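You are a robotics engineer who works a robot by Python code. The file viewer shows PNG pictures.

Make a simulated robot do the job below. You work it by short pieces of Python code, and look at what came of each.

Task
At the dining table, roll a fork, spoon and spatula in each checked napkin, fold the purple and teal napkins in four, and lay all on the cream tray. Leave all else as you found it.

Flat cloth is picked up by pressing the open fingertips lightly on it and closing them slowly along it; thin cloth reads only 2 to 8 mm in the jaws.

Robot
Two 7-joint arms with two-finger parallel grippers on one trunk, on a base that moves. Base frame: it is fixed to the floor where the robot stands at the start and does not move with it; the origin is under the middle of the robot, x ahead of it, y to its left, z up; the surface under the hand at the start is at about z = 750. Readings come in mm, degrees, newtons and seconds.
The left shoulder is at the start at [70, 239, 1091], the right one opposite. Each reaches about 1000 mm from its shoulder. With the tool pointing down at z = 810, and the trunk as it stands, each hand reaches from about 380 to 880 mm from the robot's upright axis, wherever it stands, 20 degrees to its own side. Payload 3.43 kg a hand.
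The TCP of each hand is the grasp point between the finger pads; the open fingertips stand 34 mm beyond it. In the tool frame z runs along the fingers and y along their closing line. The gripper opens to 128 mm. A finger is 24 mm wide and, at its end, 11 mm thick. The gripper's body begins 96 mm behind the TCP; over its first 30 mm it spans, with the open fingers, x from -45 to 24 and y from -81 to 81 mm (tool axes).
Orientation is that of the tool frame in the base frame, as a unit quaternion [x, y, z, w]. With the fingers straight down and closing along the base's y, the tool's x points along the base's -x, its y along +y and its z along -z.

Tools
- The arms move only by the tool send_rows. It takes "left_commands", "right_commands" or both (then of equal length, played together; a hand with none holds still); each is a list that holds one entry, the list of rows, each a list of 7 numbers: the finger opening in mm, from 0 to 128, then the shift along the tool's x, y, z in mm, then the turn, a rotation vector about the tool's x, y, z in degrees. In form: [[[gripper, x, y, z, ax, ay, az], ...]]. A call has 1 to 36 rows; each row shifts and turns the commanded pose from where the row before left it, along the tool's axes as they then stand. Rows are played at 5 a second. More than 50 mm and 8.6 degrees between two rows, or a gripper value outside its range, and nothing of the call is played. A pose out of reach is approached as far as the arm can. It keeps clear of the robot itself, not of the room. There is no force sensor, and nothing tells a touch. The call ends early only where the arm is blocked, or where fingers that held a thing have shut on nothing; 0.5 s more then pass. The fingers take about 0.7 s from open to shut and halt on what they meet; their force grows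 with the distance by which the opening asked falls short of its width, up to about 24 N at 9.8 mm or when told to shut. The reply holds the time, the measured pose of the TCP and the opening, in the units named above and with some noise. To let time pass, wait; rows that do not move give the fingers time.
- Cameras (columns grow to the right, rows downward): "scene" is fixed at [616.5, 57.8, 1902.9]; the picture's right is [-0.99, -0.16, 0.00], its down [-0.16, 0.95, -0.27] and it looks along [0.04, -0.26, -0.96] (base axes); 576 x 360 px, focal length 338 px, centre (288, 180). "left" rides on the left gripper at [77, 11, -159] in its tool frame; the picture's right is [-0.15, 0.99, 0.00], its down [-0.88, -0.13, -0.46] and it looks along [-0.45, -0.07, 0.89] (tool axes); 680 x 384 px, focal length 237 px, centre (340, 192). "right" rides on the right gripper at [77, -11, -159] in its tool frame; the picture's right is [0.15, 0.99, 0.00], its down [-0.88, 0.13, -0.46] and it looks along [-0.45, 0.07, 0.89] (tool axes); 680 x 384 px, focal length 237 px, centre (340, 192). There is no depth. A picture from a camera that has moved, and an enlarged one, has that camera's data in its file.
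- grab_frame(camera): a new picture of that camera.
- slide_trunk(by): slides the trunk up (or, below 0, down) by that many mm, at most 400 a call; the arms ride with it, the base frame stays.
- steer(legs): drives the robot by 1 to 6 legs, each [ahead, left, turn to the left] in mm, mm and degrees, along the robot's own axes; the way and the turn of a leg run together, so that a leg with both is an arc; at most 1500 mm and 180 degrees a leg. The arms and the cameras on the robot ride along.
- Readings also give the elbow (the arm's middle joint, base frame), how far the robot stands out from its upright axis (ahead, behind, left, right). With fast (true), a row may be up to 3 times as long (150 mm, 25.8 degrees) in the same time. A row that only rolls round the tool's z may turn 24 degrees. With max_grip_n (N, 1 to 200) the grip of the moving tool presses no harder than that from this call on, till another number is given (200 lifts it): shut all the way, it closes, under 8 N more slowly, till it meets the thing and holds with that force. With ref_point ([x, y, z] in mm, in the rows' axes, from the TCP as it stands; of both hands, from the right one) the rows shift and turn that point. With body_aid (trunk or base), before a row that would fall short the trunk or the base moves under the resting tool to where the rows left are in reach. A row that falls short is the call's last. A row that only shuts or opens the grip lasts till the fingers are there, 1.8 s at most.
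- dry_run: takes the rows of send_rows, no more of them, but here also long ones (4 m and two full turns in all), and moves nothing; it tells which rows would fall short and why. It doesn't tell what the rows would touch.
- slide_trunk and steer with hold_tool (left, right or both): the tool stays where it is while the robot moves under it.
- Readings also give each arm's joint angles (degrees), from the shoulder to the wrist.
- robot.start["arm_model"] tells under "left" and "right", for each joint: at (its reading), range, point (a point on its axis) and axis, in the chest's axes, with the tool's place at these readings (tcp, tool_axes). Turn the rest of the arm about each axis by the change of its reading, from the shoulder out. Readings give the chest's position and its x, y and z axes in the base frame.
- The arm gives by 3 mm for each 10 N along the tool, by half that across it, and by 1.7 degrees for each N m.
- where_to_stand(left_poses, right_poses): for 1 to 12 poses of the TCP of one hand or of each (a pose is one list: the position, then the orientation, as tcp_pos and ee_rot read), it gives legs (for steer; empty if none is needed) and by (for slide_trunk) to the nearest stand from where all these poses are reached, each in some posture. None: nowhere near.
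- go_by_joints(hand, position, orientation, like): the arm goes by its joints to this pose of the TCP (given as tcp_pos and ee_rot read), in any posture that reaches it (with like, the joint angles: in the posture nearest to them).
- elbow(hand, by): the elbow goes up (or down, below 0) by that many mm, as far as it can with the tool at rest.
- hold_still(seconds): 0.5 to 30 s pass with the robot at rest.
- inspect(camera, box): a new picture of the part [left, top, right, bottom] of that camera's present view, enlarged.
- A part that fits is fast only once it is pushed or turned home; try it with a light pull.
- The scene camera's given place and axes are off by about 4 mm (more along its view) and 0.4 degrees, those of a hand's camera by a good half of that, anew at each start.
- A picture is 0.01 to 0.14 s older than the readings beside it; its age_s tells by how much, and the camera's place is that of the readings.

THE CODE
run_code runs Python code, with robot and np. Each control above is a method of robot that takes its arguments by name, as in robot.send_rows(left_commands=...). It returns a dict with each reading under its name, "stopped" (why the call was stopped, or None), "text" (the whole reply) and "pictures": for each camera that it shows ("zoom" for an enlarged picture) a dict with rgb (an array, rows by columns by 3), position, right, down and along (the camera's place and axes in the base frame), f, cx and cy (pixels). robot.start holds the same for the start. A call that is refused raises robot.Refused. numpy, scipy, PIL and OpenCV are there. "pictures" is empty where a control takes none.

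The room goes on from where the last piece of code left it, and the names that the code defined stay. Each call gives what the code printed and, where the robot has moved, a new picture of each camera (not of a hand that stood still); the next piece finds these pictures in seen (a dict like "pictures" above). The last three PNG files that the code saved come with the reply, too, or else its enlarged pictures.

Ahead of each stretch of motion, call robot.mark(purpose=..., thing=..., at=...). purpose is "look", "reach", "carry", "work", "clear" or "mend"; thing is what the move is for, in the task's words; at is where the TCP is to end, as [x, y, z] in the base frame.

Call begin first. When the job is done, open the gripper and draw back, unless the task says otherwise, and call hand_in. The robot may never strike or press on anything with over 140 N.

Request:
begin()

```text
The code runs in /workdir/runs/start0.
time: 0.0
left_tcp_pos: [651.9, -58.7, 974.1]
left_ee_rot: [0.002, 1.0, 0.001, 0.0]
left_opening: 128.0
left_joint angles: [100.1, 4.5, -86.9, 71.7, 98.2, -96.7, 67.8]
left_elbow: [493.0, 241.0, 1168.0]
right_tcp_pos: [368.4, -476.8, 968.1]
right_ee_rot: [0.001, 1.0, 0.003, -0.003]
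right_opening: 128.0
right_joint angles: [10.5, 113.1, -6.9, 129.3, 110.8, -79.1, 33.8]
right_elbow: [72.0, -635.0, 1259.0]
trunk travel left (down, up): [-571.0, 369.0]
robot x, y, heading: [-3.8, -1.5, -0.3]
stands out: [700.0, 300.0, 310.0, 720.0]
chest position: [3.7, -2.3, 1090.9]
chest axes: [[1.0, 0.0001, -0.0034], [-0.0001, 1.0, 0.0021], [0.0034, -0.0021, 1.0]]
at 0 s; pictures: scene, right, left
```

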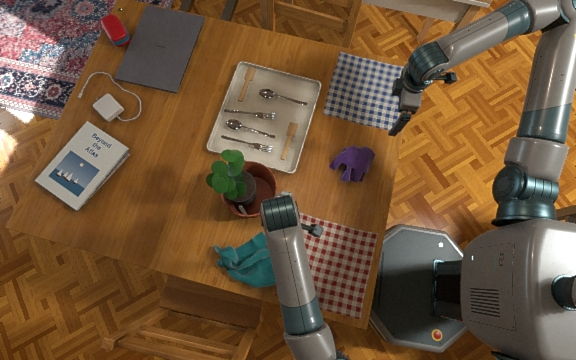

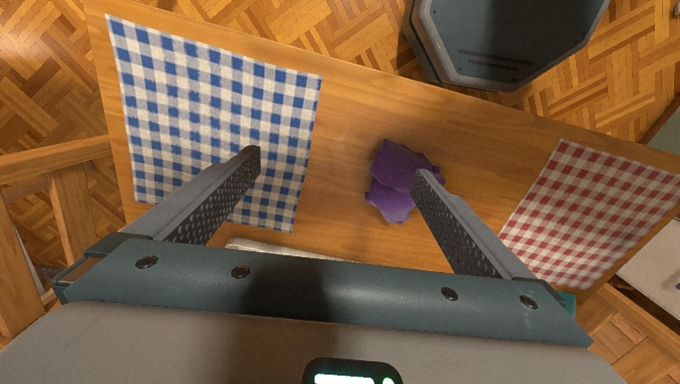

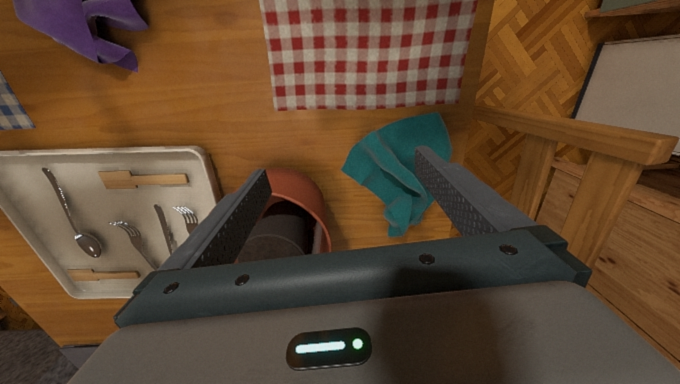

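```python
import json, pprint
from PIL import Image
print(robot.start.keys())
pprint.pprint(robot.start['arm_model'])
for k,v in robot.start['pictures'].items():
    print(k,{a:(b if a!='rgb' else b.shape) for a,b in v.items()})
r=robot.inspect(camera='scene',box=[190,40,410,190])
Image.fromarray(r['pictures']['zoom']['rgb']).save('z1.png')
print({a:(b if a!='rgb' else b.shape) for a,b in r['pictures']['zoom'].items()})
r=robot.inspect(camera='scene',box=[190,130,410,340])
Image.fromarray(r['pictures']['zoom']['rgb']).save('z2.png')
r=robot.inspect(camera='scene',box=[200,55,330,180])
Image.fromarray(r['pictures']['zoom']['rgb']).save('z3.png')
```

```text
dict_keys(['stopped', 'text', 'time', 'left_tcp_pos', 'left_ee_rot', 'left_opening', 'left_joint angles', 'left_elbow', 'right_tcp_pos', 'right_ee_rot', 'right_opening', 'right_joint angles', 'right_elbow', 'trunk travel left (down, up)', 'robot x, y, heading', 'stands out', 'chest position', 'chest axes', 'pictures', 'arm_model'])
{'left': {'at': [100.07, 4.52, -86.89, 71.72, 98.21, -96.69, 67.76],
          'axis': [[0.0, -1.0, 0.0021],
                   [-0.1783, 0.002, 0.984],
                   [-0.9809, -0.0791, -0.1776],
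                   [0.1822, -0.0561, -0.9817],
                   [-0.372, 0.9202, -0.1217],
                   [-0.9269, -0.3753, -0.0051],
                   [-0.0067, 0.0029, 1.0]],
          'point': [[66.3, 165.6, 0.2],
                    [66.3, 241.7, 0.1],
                    [192.4, 251.9, 22.9],
                    [488.7, 243.1, 78.4],
                    [558.5, 156.6, 96.3],
                    [643.6, -54.0, 124.2],
                    [644.0, -54.2, 69.2]],
          'range': [[-66.0, 170.0],
                    [-23.0, 147.0],
                    [-147.0, 147.0],
                    [2.0, 144.0],
                    [-164.0, 164.0],
                    [-115.0, 115.0],
                    [-172.0, 172.0]],
          'slides': [False, False, False, False, False, False, False],
          'tcp': [645.2, -54.7, -111.8],
          'tool_axes': [[-1.0, 0.0035, -0.0067],
                        [0.0035, 1.0, -0.0029],
                        [0.0067, -0.0029, -1.0]]},
 'right': {'at': [10.54, 113.1, -6.95, 129.26, 110.78, -79.12, 33.83],
           'axis': [[0.0, -1.0, 0.0021],
                    [-0.9825, -0.0004, -0.1862],
                    [-0.0731, -0.919, 0.3873],
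                    [-0.0512, 0.3913, 0.9188],
                    [0.8174, 0.545, -0.1865],
                    [0.5546, -0.8321, -0.0008],
                    [0.0015, 0.0019, -1.0]],
           'point': [[66.3, -161.0, 0.9],
                     [66.3, -237.2, 1.1],
                     [56.9, -355.3, 50.9],
                     [67.5, -632.4, 169.5],
                     [174.3, -597.9, 160.7],
                     [361.4, -473.2, 118.1],
                     [361.4, -473.1, 63.1]],
           'range': [[-66.0, 170.0],
                     [-23.0, 147.0],
                     [-147.0, 147.0],
                     [2.0, 144.0],
                     [-164.0, 164.0],
                     [-115.0, 115.0],
                     [-172.0, 172.0]],
           'slides': [False, False, False, False, False, False, False],
           'tcp': [361.7, -472.8, -117.9],
           'tool_axes': [[-1.0, 0.0026, -0.0015],
                         [0.0026, 1.0, 0.0019],
                         [0.0015, 0.0019, -1.0]]}}
scene {'position': array([ 616.5,   57.8, 1902.9]), 'right': array([-0.9869, -0.1613,  0.    ]), 'down': array([-0.1554,  0.9509, -0.2678]), 'along': array([ 0.0432, -0.2643, -0.9635]), 'f': 338.3, 'cx': 288.0, 'cy': 180.0, 'age_s': 0.095, 'rgb': (360, 576, 3)}
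right {'position': array([ 292.7, -488.1, 1126.5]), 'right': array([-0.1432,  0.9897,  0.0075]), 'down': array([0.884 , 0.1245, 0.4506]), 'along': array([ 0.445 ,  0.0711, -0.8927]), 'f': 237.1, 'cx': 340.0, 'cy': 192.0, 'age_s': 0.036, 'rgb': (384, 680, 3)}
left {'position': array([ 576.2,  -48.1, 1133.3]), 'right': array([0.1506, 0.9886, 0.0016]), 'down': array([ 0.8806, -0.1349,  0.4541]), 'along': array([ 0.4493, -0.067 , -0.8909]), 'f': 237.1, 'cx': 340.0, 'cy': 192.0, 'age_s': 0.026, 'rgb': (384, 680, 3)}
{'position': array([ 616.5,   57.8, 1902.9]), 'right': array([-0.9869, -0.1613,  0.    ]), 'down': array([-0.1554,  0.9509, -0.2678]), 'along': array([ 0.0432, -0.2643, -0.9635]), 'f': 812.0, 'cx': 259.2, 'cy': 336.0, 'age_s': 0.095, 'rgb': (360, 576, 3)}
at 0 s; pictures: z1.png, z2.png, z3.png
```

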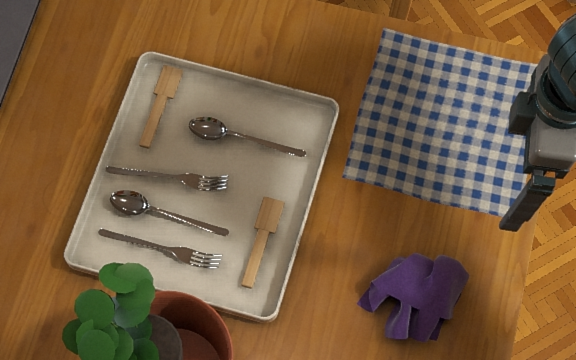

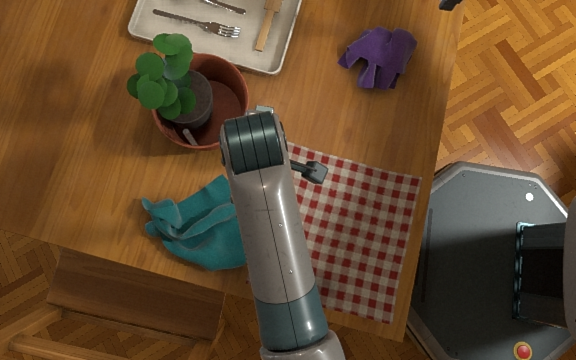

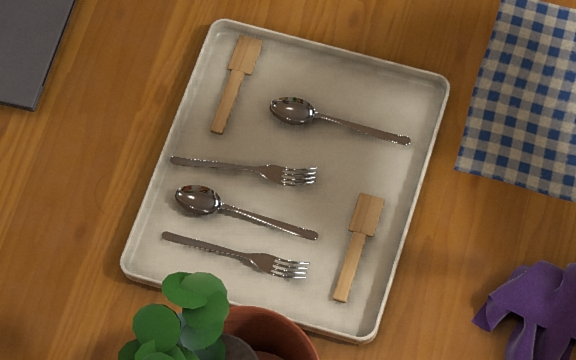

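```python
import cv2
from scipy.spatial.transform import Rotation as R
def ray(p,u,v):
    d=np.array(p['along'])+np.array(p['right'])*(u-p['cx'])/p['f']+np.array(p['down'])*(v-p['cy'])/p['f']
    return d/np.linalg.norm(d)
def px2w(p,u,v,z=750):
    d=ray(p,u,v); o=np.array(p['position']); return o+d*(z-o[2])/d[2]
def w2px(p,X):
    X=np.asarray(X,float)-np.array(p['position'])
    a=X@np.array(p['along'])
    return np.stack([p['cx']+p['f']*(X@np.array(p['right']))/a,p['cy']+p['f']*(X@np.array(p['down']))/a],-1)
def ortho(p,x0,x1,y0,y1,s=1.5,z=750,grid=50,name=None):
    # image: up = +x, left = +y
    xs=np.arange(x1,x0,-1/s); ys=np.arange(y1,y0,-1/s)
    X,Y=np.meshgrid(xs,ys,indexing='ij')
    P=np.stack([X,Y,np.full_like(X,z)],-1)
    uv=w2px(p,P).astype(np.float32)
    a=(P-np.array(p['position']))@np.array(p['along'])
    uv[a<=0]=-100
    im=cv2.remap(p['rgb'],uv[...,0]-0.5,uv[...,1]-0.5,cv2.INTER_CUBIC)
    im=np.ascontiguousarray(im)
    if grid:
        ov=im.copy()
        for x in np.arange(np.ceil(x0/grid)*grid,x1+1,grid):
            r_=int(round((x1-x)*s)); cv2.line(ov,(0,r_),(im.shape[1],r_),(255,255,255),1)
        for y in np.arange(np.ceil(y0/grid)*grid,y1+1,grid):
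            c=int(round((y1-y)*s)); cv2.line(ov,(c,0),(c,im.shape[0]),(255,255,255),1)
        im=cv2.addWeighted(ov,0.3,im,0.7,0)
        for x in np.arange(np.ceil(x0/grid)*grid,x1+1,grid):
            cv2.putText(im,str(int(x)),(2,int((x1-x)*s)-2),0,0.4,(255,255,0),1)
        for y in np.arange(np.ceil(y0/grid)*grid,y1+1,grid):
            cv2.putText(im,str(int(y)),(int((y1-y)*s)+2,12),0,0.4,(255,255,0),1)
    if name: Image.fromarray(im).save(name)
    return im
def zoom(cam,box):
    return robot.inspect(camera=cam,box=[int(b) for b in box])['pictures']['zoom']
def scene_ortho(x0,x1,y0,y1,s=1.5,z=750,grid=50,name=None,tile=110):
    # mosaics several zooms
    p=robot.grab_frame(camera='scene')['pictures']['scene']
    base=ortho(p,x0,x1,y0,y1,s,z,0)
    c=w2px(p,np.array([[x,y,z] for x in (x0,x1) for y in (y0,y1)]))
    u0,v0=np.maximum(c.min(0),0); u1,v1=np.minimum(c.max(0),[576,360])
    W,H=144,90
    us=np.arange(u0,u1,W-8); vs=np.arange(v0,v1,H-8)
    xs=np.arange(x1,x0,-1/s); ys=np.arange(y1,y0,-1/s)
    X,Y=np.meshgrid(xs,ys,indexing='ij'); P=np.stack([X,Y,np.full_like(X,z)],-1)
    for u in us:
        for v in vs:
            u_=min(u,576-W); v_=min(v,360-H)
            q=zoom('scene',[u_,v_,u_+W,v_+H])
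            uv=w2px(q,P)
            m=(uv[...,0]>3)&(uv[...,0]<573)&(uv[...,1]>3)&(uv[...,1]<357)
            base[m]=ortho(q,x0,x1,y0,y1,s,z,0)[m]
    im=base
    if grid:
        ov=im.copy()
        for x in np.arange(np.ceil(x0/grid)*grid,x1+1,grid):
            r_=int(round((x1-x)*s)); cv2.line(ov,(0,r_),(im.shape[1],r_),(255,255,255),1)
        for y in np.arange(np.ceil(y0/grid)*grid,y1+1,grid):
            c=int(round((y1-y)*s)); cv2.line(ov,(c,0),(c,im.shape[0]),(255,255,255),1)
        im=cv2.addWeighted(ov,0.25,im,0.75,0)
        for x in np.arange(np.ceil(x0/grid)*grid,x1+1,grid):
            cv2.putText(im,str(int(x)),(2,int((x1-x)*s)-2),0,0.4,(255,255,0),1)
        for y in np.arange(np.ceil(y0/grid)*grid,y1+1,grid):
            cv2.putText(im,str(int(y)),(int((y1-y)*s)+2,12),0,0.4,(255,255,0),1)
    if name: Image.fromarray(im).save(name)
    return im
scene_ortho(250,1350,-800,400,1.0,name='o1.png',grid=100)
ortho(robot.start['pictures']['left'],250,1000,-700,400,1.0,name='o2.png',grid=100)
ortho(robot.start['pictures']['right'],250,1000,-800,400,1.0,name='o3.png',grid=100)
```

```text
at 0 s; pictures: o1.png, o2.png, o3.png
```

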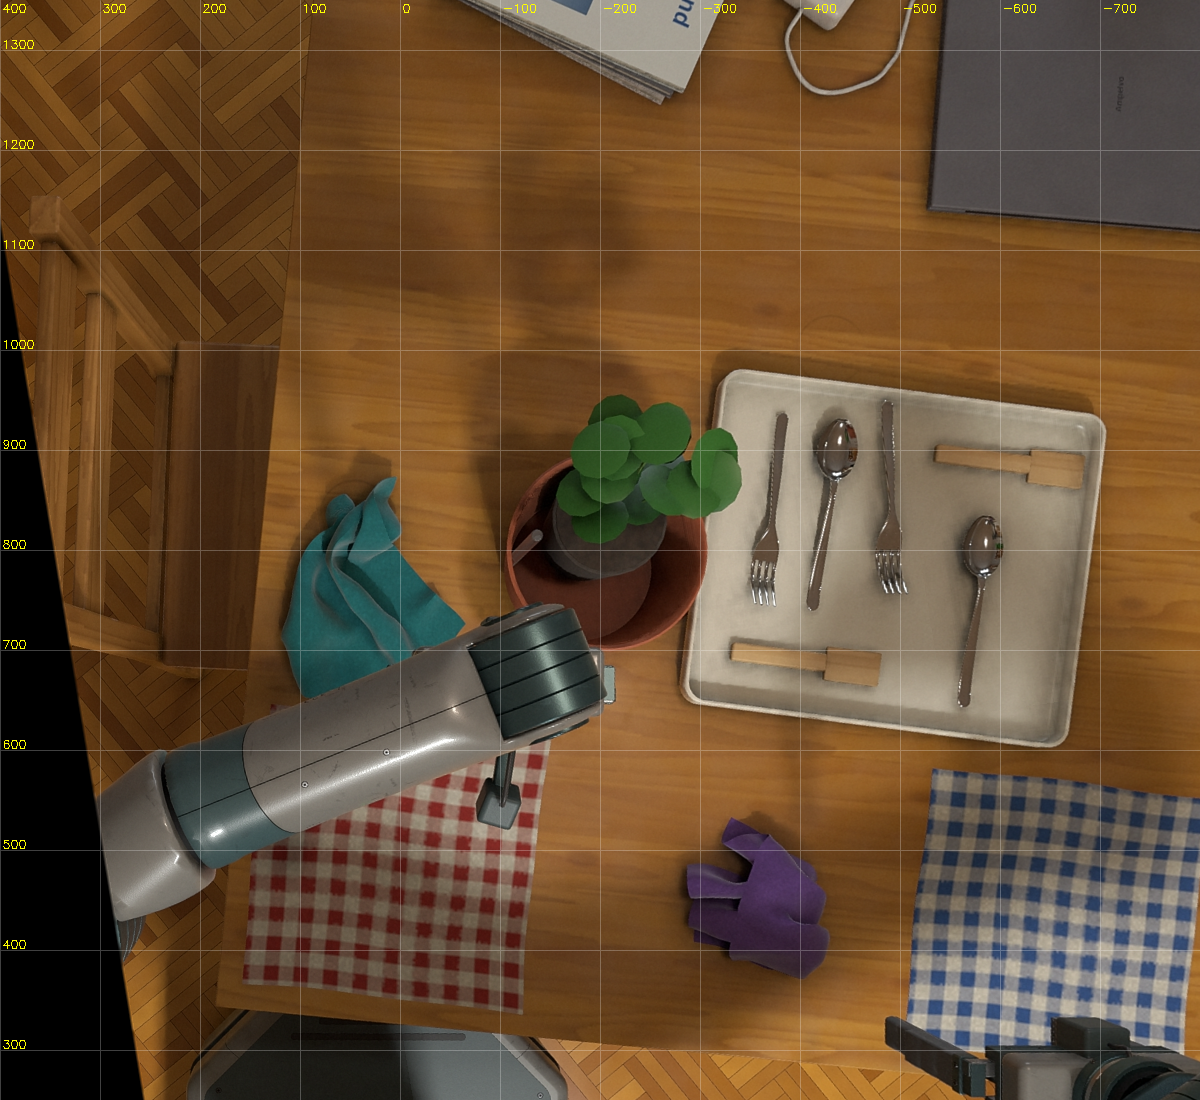

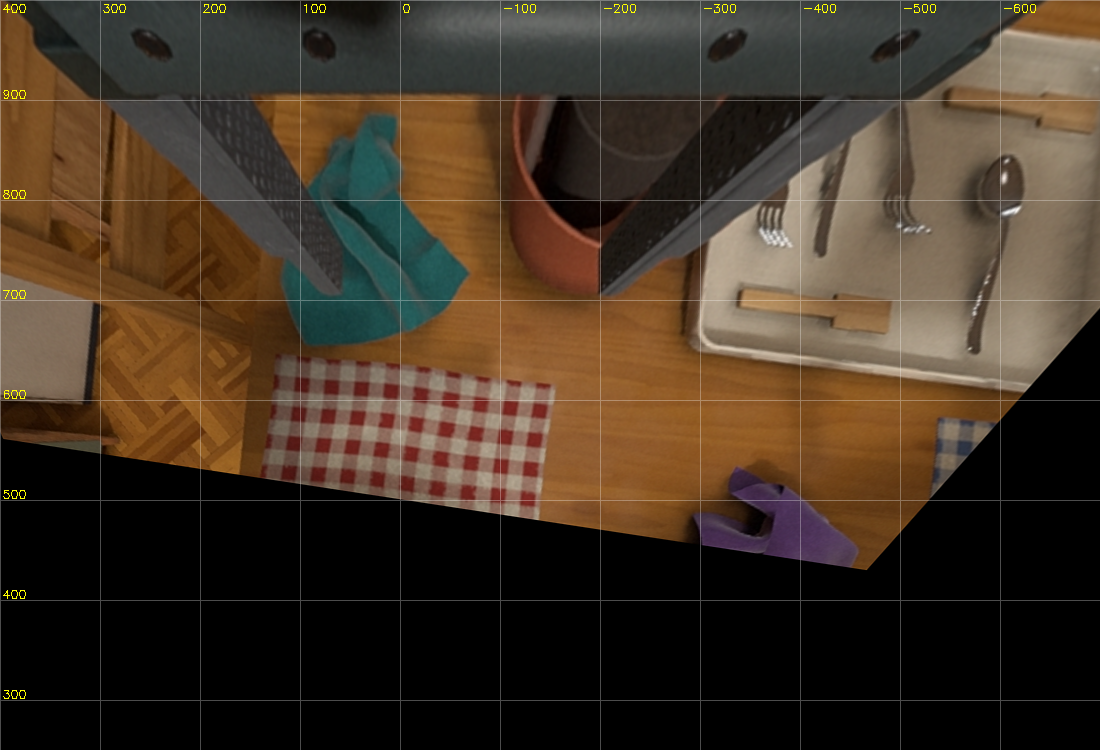

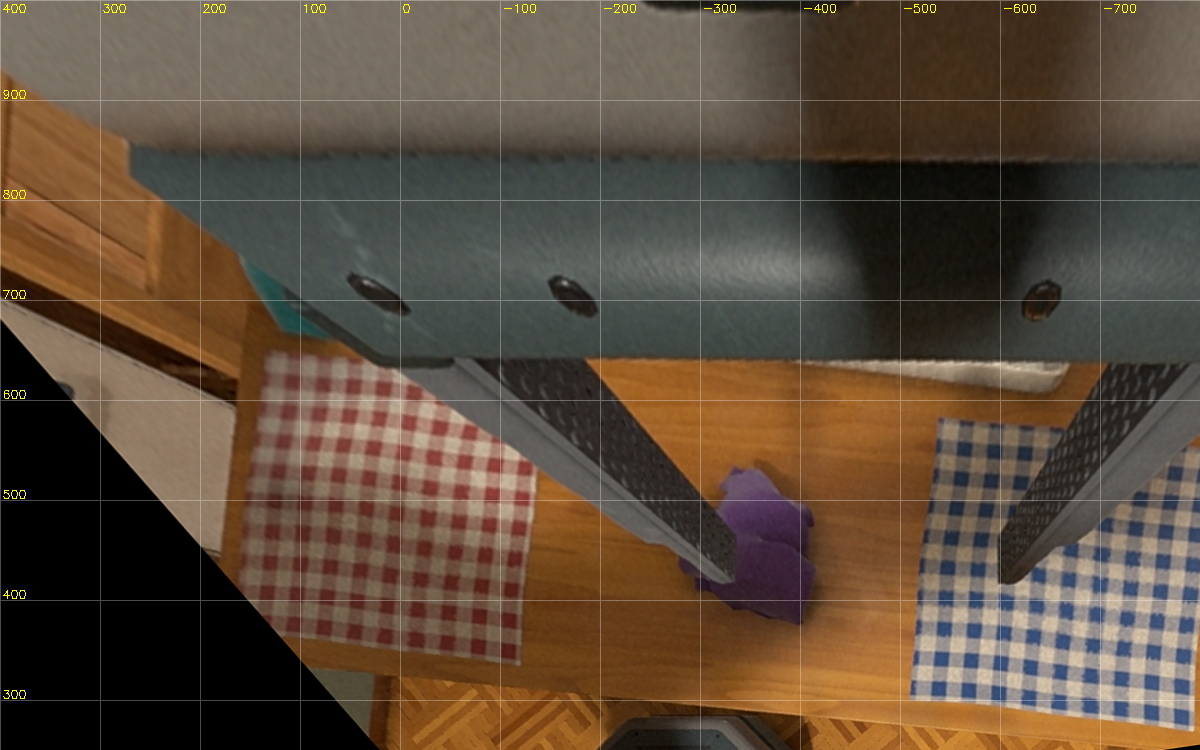

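```python
scene_ortho(150,1650,-1100,400,0.8,name='o1.png',grid=100)
def save(p,name,sc=1):
    im=p['rgb'] if isinstance(p,dict) else p
    if sc!=1: im=cv2.resize(im,None,fx=sc,fy=sc,interpolation=cv2.INTER_CUBIC)
    Image.fromarray(im).save(name)
a=zoom('scene',[305,133,401,193])['rgb']; b=zoom('right',[340,130,490,230])['rgb']; c=zoom('left',[10,0,170,90])['rgb']
def tile(ims,cols=2):
    h=max(i.shape[0] for i in ims); w=max(i.shape[1] for i in ims)
    rows=(len(ims)+cols-1)//cols
    o=np.zeros((rows*h,cols*w,3),np.uint8)
    for k,i in enumerate(ims):
        o[(k//cols)*h:(k//cols)*h+i.shape[0],(k%cols)*w:(k%cols)*w+i.shape[1]]=i
    return o
save(tile([a,b,c]),'z1.png')
a=zoom('scene',[195,228,305,296])['rgb']; b=zoom('left',[290,105,520,245])['rgb']
save(tile([a,b]),'z2.png')
```

```text
at 0 s; pictures: o1.png, z1.png, z2.png
```

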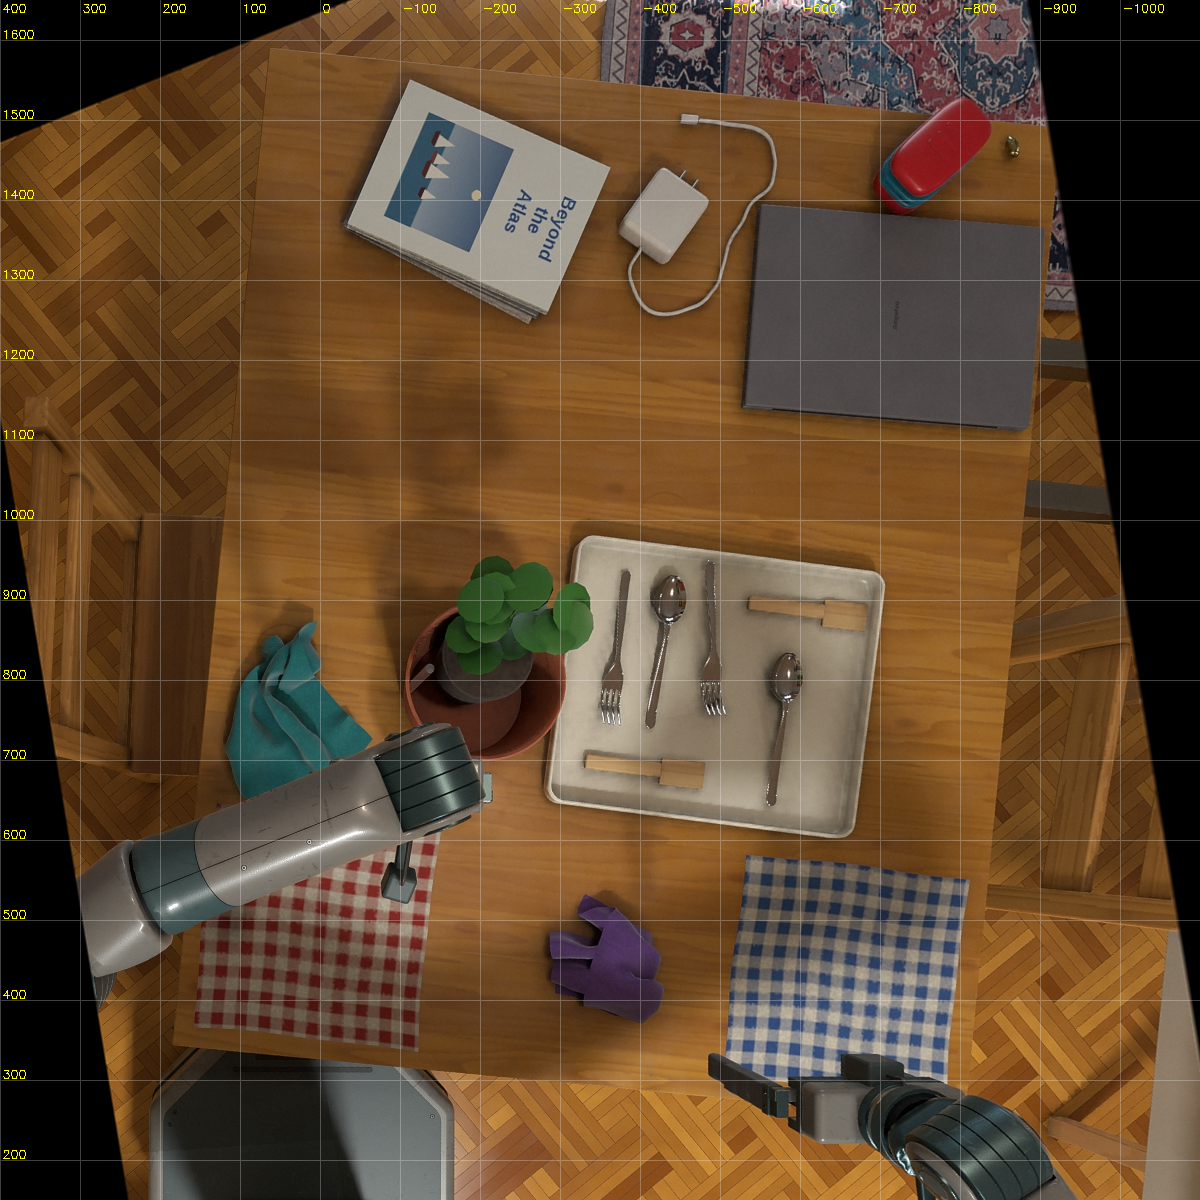

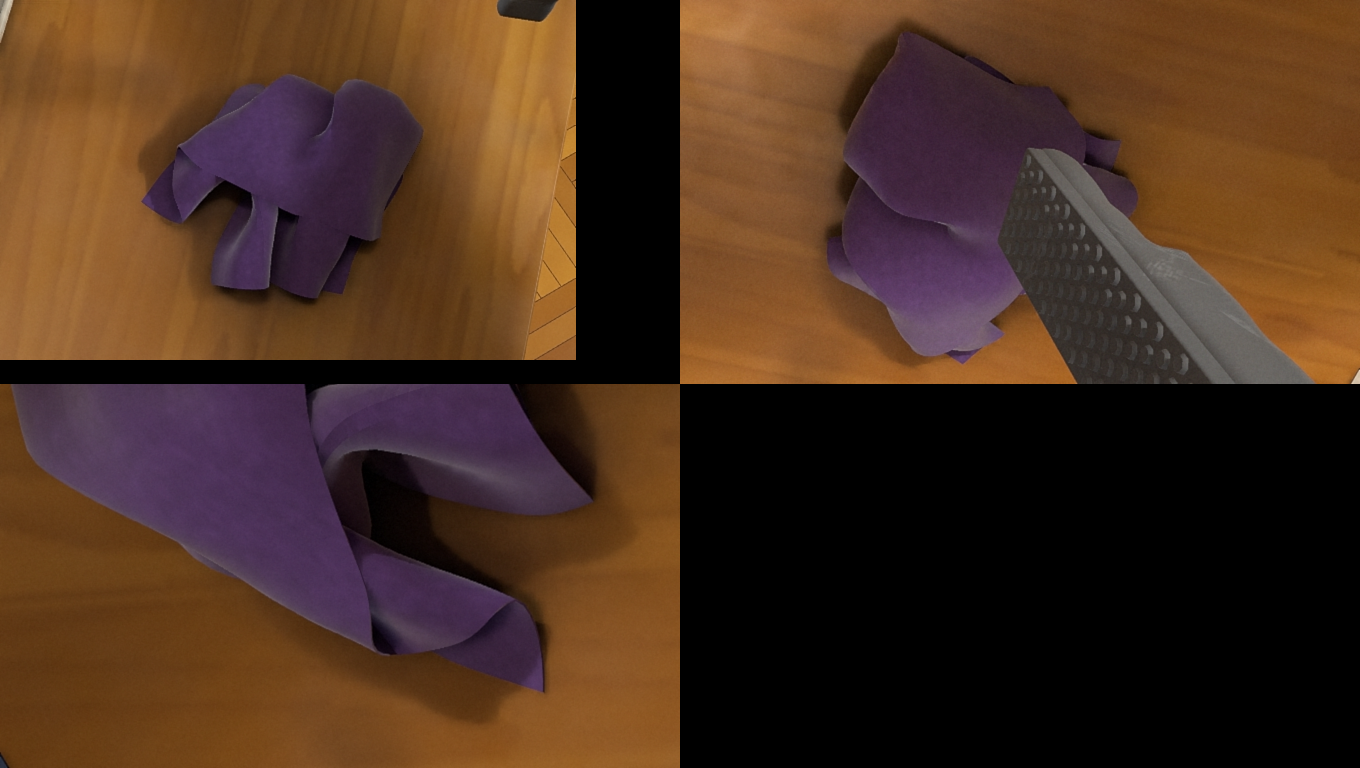

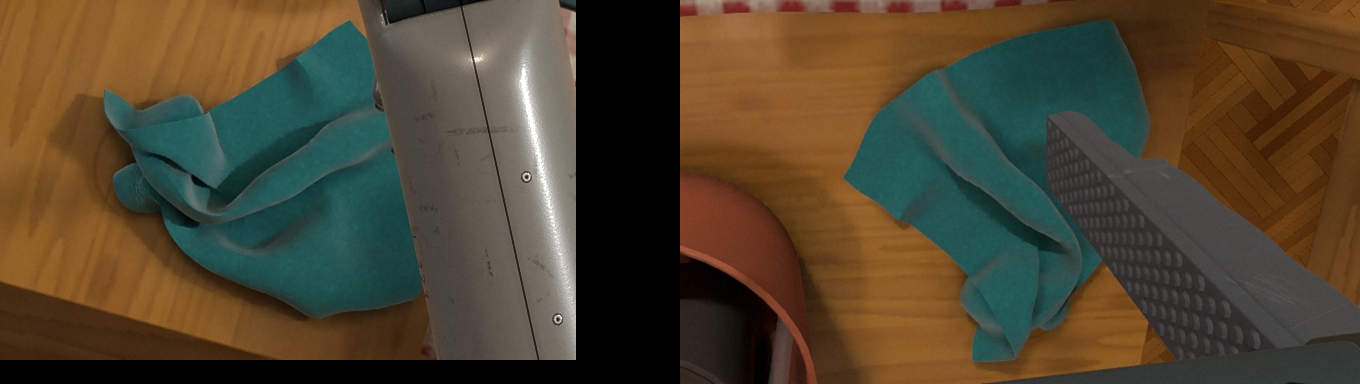

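```python
import time
Z={}
Z['s_tray']=zoom('scene',[195,55,335,180]); Z['l_tray']=zoom('left',[0,140,270,305])
Z['s_pot']=zoom('scene',[195,145,311,225]); Z['l_pot']=zoom('left',[190,155,380,270])
save(Z['l_tray'],'z1.png',2); save(tile([Z['s_pot']['rgb'],Z['l_pot']['rgb']]),'z2.png'); save(Z['s_tray'],'z3.png',2)
def tri(obs):
    A=np.zeros((3,3));b=np.zeros(3)
    for p,u,v in obs:
        d=ray(p,u,v);M=np.eye(3)-np.outer(d,d);A+=M;b+=M@np.array(p['position'])
    X=np.linalg.solve(A,b)
    err=[np.linalg.norm(np.cross(X-np.array(p['position']),ray(p,u,v))) for p,u,v in obs]
    return X.round(1),np.round(err,1)
```

```text
at 0 s; pictures: z1.png, z2.png, z3.png
```

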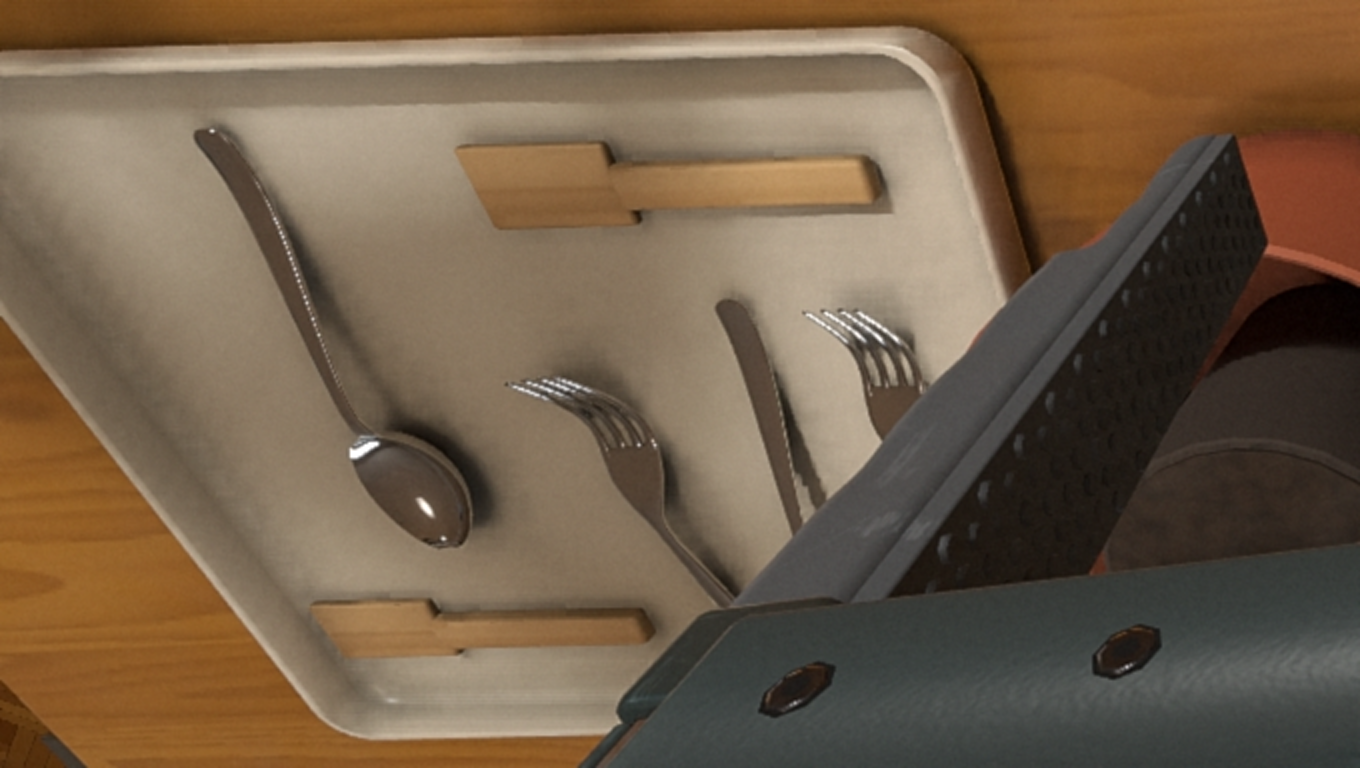

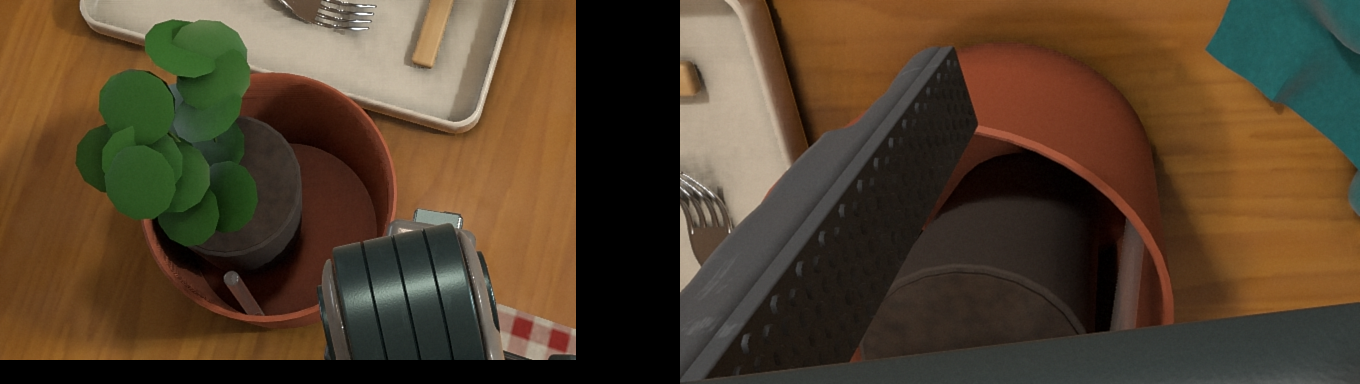

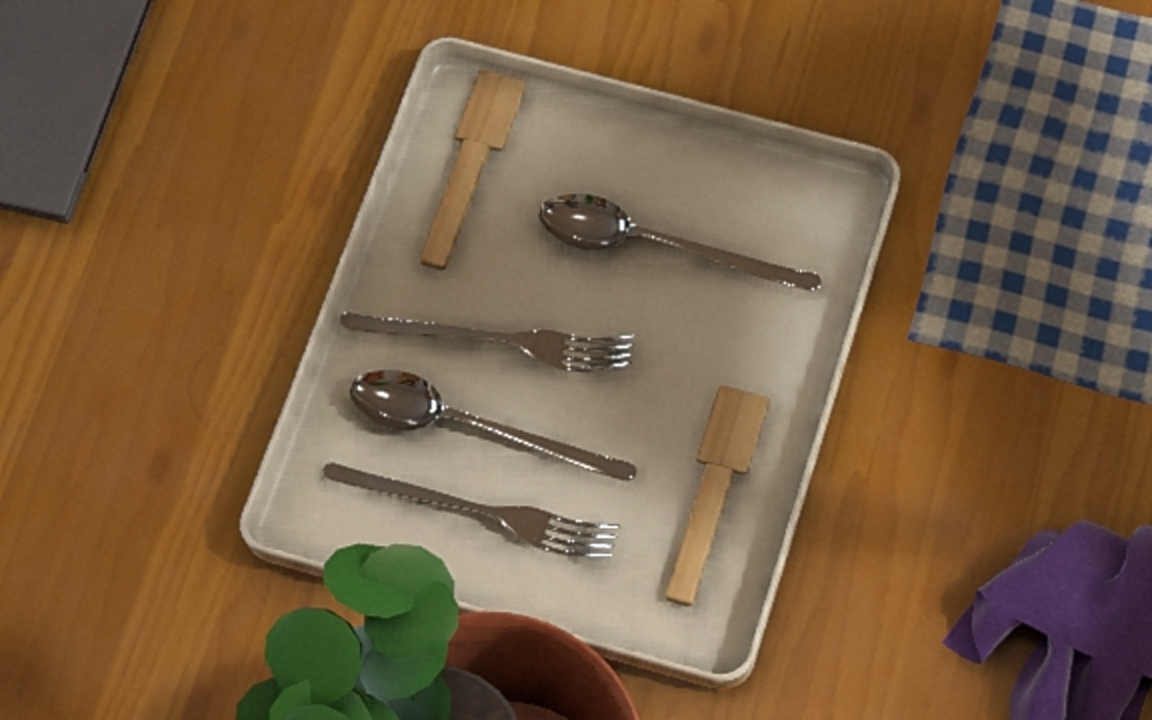

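```python
s=Z['s_tray'];l=Z['l_tray']
def T2(a,b): return tri([(s,a[0]/2,a[1]/2),(l,b[0]/2,b[1]/2)])
for n,a,b in [('spat1 blade near-right',(768,397),(457,148)),('spat1 blade far-right',(721,386),(497,228)),('spat1 blade near-left',(750,471),(603,143)),
 ('spat1 handle end near',(692,601),(866,156)),('spat1 handle end far',(667,598),(872,200)),
 ('spoonR handle end',(821,282),(204,130)),('spoonR neck',(632,230),(362,435)),('spoonR tip',(540,212),(452,547)),
 ('forkR tine right',(634,335),(506,385)),('forkR neck',(515,339),(660,525)),('forkL tine right',(620,525),(804,313)),('spoonL handle end',(636,473),(724,299)),
 ('spat2 blade near right',(524,80),(311,604)),('spat2 handle end near',(444,266),(641,609)),
 ('tray NL corner',(741,674),(918,50)),('tray FR corner',(436,42),(335,733))]:
    print(n,*T2(a,b))
# napkin corners
Z['s_blue']=zoom('scene',[310,40,430,140]);Z['r_blue']=zoom('right',[80,0,360,245]);Z['s_red']=zoom('scene',[290,205,400,330]);Z['r_red']=zoom('right',[480,120,680,300])
save(tile([Z['s_blue']['rgb'],Z['r_blue']['rgb'],Z['s_red']['rgb'],Z['r_red']['rgb']]),'z1.png')
```

```text
spat1 blade near-right [ 664.4 -472.1  762.1] [0.2 0.2]
spat1 blade far-right [ 695.1 -473.2  765.3] [0.1 0.1]
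spat1 blade near-left [ 669.2 -419.6  762.1] [1.2 1.2]
spat1 handle end near [ 690.2 -329.7  759.5] [0.1 0.1]
spat1 handle end far [ 704.  -325.8  770.9] [1. 1.]
spoonR handle end [ 643.6 -557.6  762.1] [0.5 0.5]
spoonR neck [ 768.1 -567.1  776.6] [0.5 0.5]
spoonR tip [ 829.6 -572.5  772.9] [0.6 0.6]
forkR tine right [ 753.5 -492.7  779.6] [0.7 0.7]
forkR neck [ 830.1 -479.7  773.3] [1.3 1.3]
forkL tine right [ 740.3 -364.7  779.7] [0.4 0.4]
spoonL handle end [ 737.9 -407.3  762.7] [0.8 0.8]
spat2 blade near right [ 860.7 -675.7  759.6] [1. 1.]
spat2 handle end near [ 887.4 -532.   757.7] [0.3 0.3]
tray NL corner [ 652.  -283.1  776. ] [0.3 0.3]
tray FR corner [ 918.4 -680.4  781.9] [1.3 1.3]
at 0 s; pictures: z1.png
```

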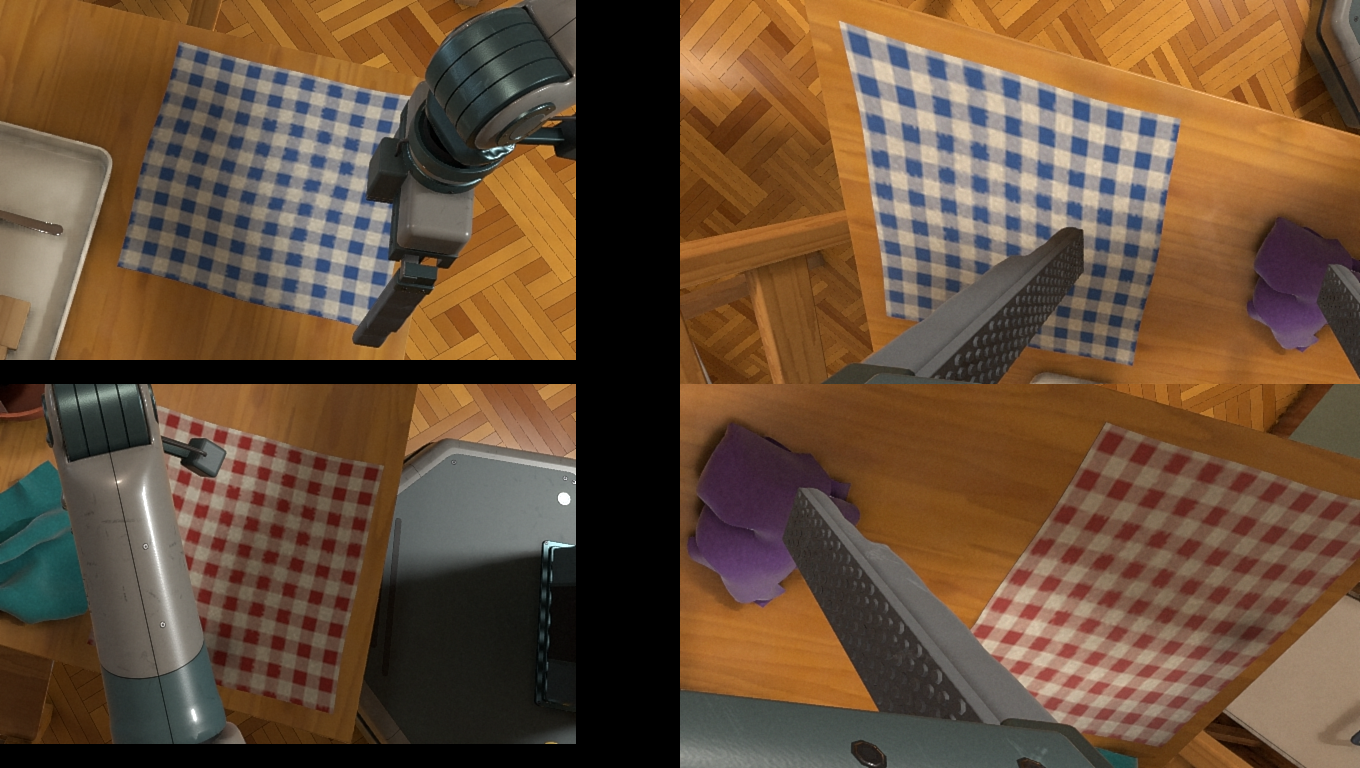

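```python
print('blue FL',tri([(Z['s_blue'],118,265),(Z['r_blue'],1134-680,365)]))
print('blue FR',tri([(Z['s_blue'],180,42),(Z['r_blue'],887-680,316)]))
print('red NR',tri([(Z['s_red'],383,466-384),(Z['r_red'],1106-680,423-384)]))
L0=robot.start['pictures']['left']
print('blue FL l',tri([(L0,35,127),(Z['r_blue'],1134-680,365)]),tri([(L0,35,127),(Z['s_blue'],118,265)]))
print('blue NR',px2w(Z['r_blue'],839-680,22,752),'NL',px2w(Z['r_blue'],1179-680,120,752))
print('red',px2w(Z['s_red'],334,713-384,752),px2w(L0,275,109,752),px2w(L0,459,102,752))
AM=robot.start['arm_model']
def fk(hand,q):
    m=AM[hand]; Rm=np.eye(3); t=np.zeros(3); pts=[];axs=[]
    for i in range(7):
        a=Rm@np.array(m['axis'][i]); p=Rm@np.array(m['point'][i])+t
        pts.append(p);axs.append(a)
        Ri=R.from_rotvec(a/np.linalg.norm(a)*np.radians(q[i]-m['at'][i])).as_matrix()
        Rm=Ri@Rm; t=Ri@(t-p)+p
    return Rm@np.array(m['tcp'])+t, Rm@np.array(m['tool_axes']).T, np.array(pts),np.array(axs)
for h in('left','right'):
    p,Rm,pts,_=fk(h,AM[h]['at']); print(p,Rm.round(2)); print(np.linalg.norm(pts[3]-pts[1]),np.linalg.norm(pts[5]-pts[3]),np.linalg.norm(p-pts[5]))
print(robot.start['text'])
print([m for m in dir(robot) if not m.startswith('_')])
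```

```text
blue FL (array([ 581.7, -535.7,  748.6]), array([1.1, 1.1]))
blue FR (array([ 549.6, -815.5,  750.7]), array([3.8, 3.8]))
red NR (array([ 336.1, -121.6,  750.9]), array([1.1, 1.1]))
blue FL l (array([ 581.2, -536.5,  751. ]), array([0.5, 0.5])) (array([ 581.5, -530.7,  756.1]), array([0.1, 0.1]))
blue NR [ 269.64371005 -792.148602    752.        ] NL [ 301.40766456 -510.65515478  752.        ]
red [366.05343527 156.66366639 752.        ] [ 612.41231403 -153.6705009   752.        ] [644.61066664 124.30047491 752.        ]
[ 645.2  -54.7 -111.8] [[-1.    0.    0.01]
 [ 0.    1.   -0.  ]
 [-0.01 -0.   -1.  ]]
429.59819599248783 338.17164280879615 236.00646177594376
[ 361.7 -472.8 -117.9] [[-1.  0.  0.]
 [ 0.  1.  0.]
 [-0.  0. -1.]]
429.58472970998395 338.1771872850089 236.0005296604226
time: 0.0
left_tcp_pos: [651.9, -58.7, 974.1]
left_ee_rot: [0.002, 1.0, 0.001, 0.0]
left_opening: 128.0
left_joint angles: [100.1, 4.5, -86.9, 71.7, 98.2, -96.7, 67.8]
left_elbow: [493.0, 241.0, 1168.0]
right_tcp_pos: [368.4, -476.8, 968.1]
right_ee_rot: [0.001, 1.0, 0.003, -0.003]
right_opening: 128.0
right_joint angles: [10.5, 113.1, -6.9, 129.3, 110.8, -79.1, 33.8]
right_elbow: [72.0, -635.0, 1259.0]
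trunk travel left (down, up): [-571.0, 369.0]
robot x, y, heading: [-3.8, -1.5, -0.3]
stands out: [700.0, 300.0, 310.0, 720.0]
chest position: [3.7, -2.3, 1090.9]
chest axes: [[1.0, 0.0001, -0.0034], [-0.0001, 1.0, 0.0021], [0.0034, -0.0021, 1.0]]
['Refused', 'start']
at 0 s; pictures: none, as the robot has not moved
```

```python
S0=robot.start['pictures']['scene']
a=zoom('scene',[350,190,576,360]); b=zoom('right',[390,0,640,110]); c=zoom('scene',[380,0,576,150]); d=zoom('left',[440,0,680,260])
save(tile([a['rgb'],b['rgb'],c['rgb'],d['rgb']]),'z1.png')
for z in (800,900,1000,1100,1200): print(z,px2w(S0,462,280,z).round(),px2w(S0,434,285,z).round())
for z in (200,300,400): print(z,px2w(S0,373,285,z).round(),px2w(S0,434,285,z).round(), px2w(robot.start['pictures']['right'],470,85,z).round())
def Rt(yaw,tilt_x=0,tilt_y=0):
    # yaw: direction (deg, about Z) of tool +x (camera side); tool down; then world-frame tilts handled elsewhere
    c,s_=np.cos(np.radians(yaw)),np.sin(np.radians(yaw))
    x=np.array([c,s_,0]);z=np.array([0,0,-1.]);y=np.cross(z,x)
    return R.from_matrix(np.stack([x,y,z],1))*R.from_euler('xy',[tilt_x,tilt_y],degrees=True)
def pose(p,r): return [float(v) for v in p]+[float(v) for v in r.as_quat()]
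r=robot.where_to_stand(right_poses=[pose([838,-367,792],Rt(174)),pose([850,-480,792],Rt(180)),pose([880,-590,792],Rt(264)),pose([420,0,795],Rt(264)),pose([355,-657,795],Rt(264))])
print(r['text'])
```

```text
800 [ 77. -12. 800.] [162.  17. 800.]
900 [126.  -6. 900.] [204.  21. 900.]
1000 [ 175.    0. 1000.] [ 245.   24. 1000.]
1100 [ 224.    7. 1100.] [ 286.   28. 1100.]
1200 [ 272.   13. 1200.] [ 327.   32. 1200.]
200 [205.  42. 200.] [-85.  -5. 200.] [265. -15. 200.]
300 [229.  43. 300.] [-43.  -2. 300.] [268. -66. 300.]
400 [253.  44. 400.] [ -2.   2. 400.] [ 271. -117.  400.]
legs: [[150.0, -300.0, 0.0], [0.0, 0.0, 30.0]]
by: 200.0
at 0 s; pictures: scene, z1.png
```

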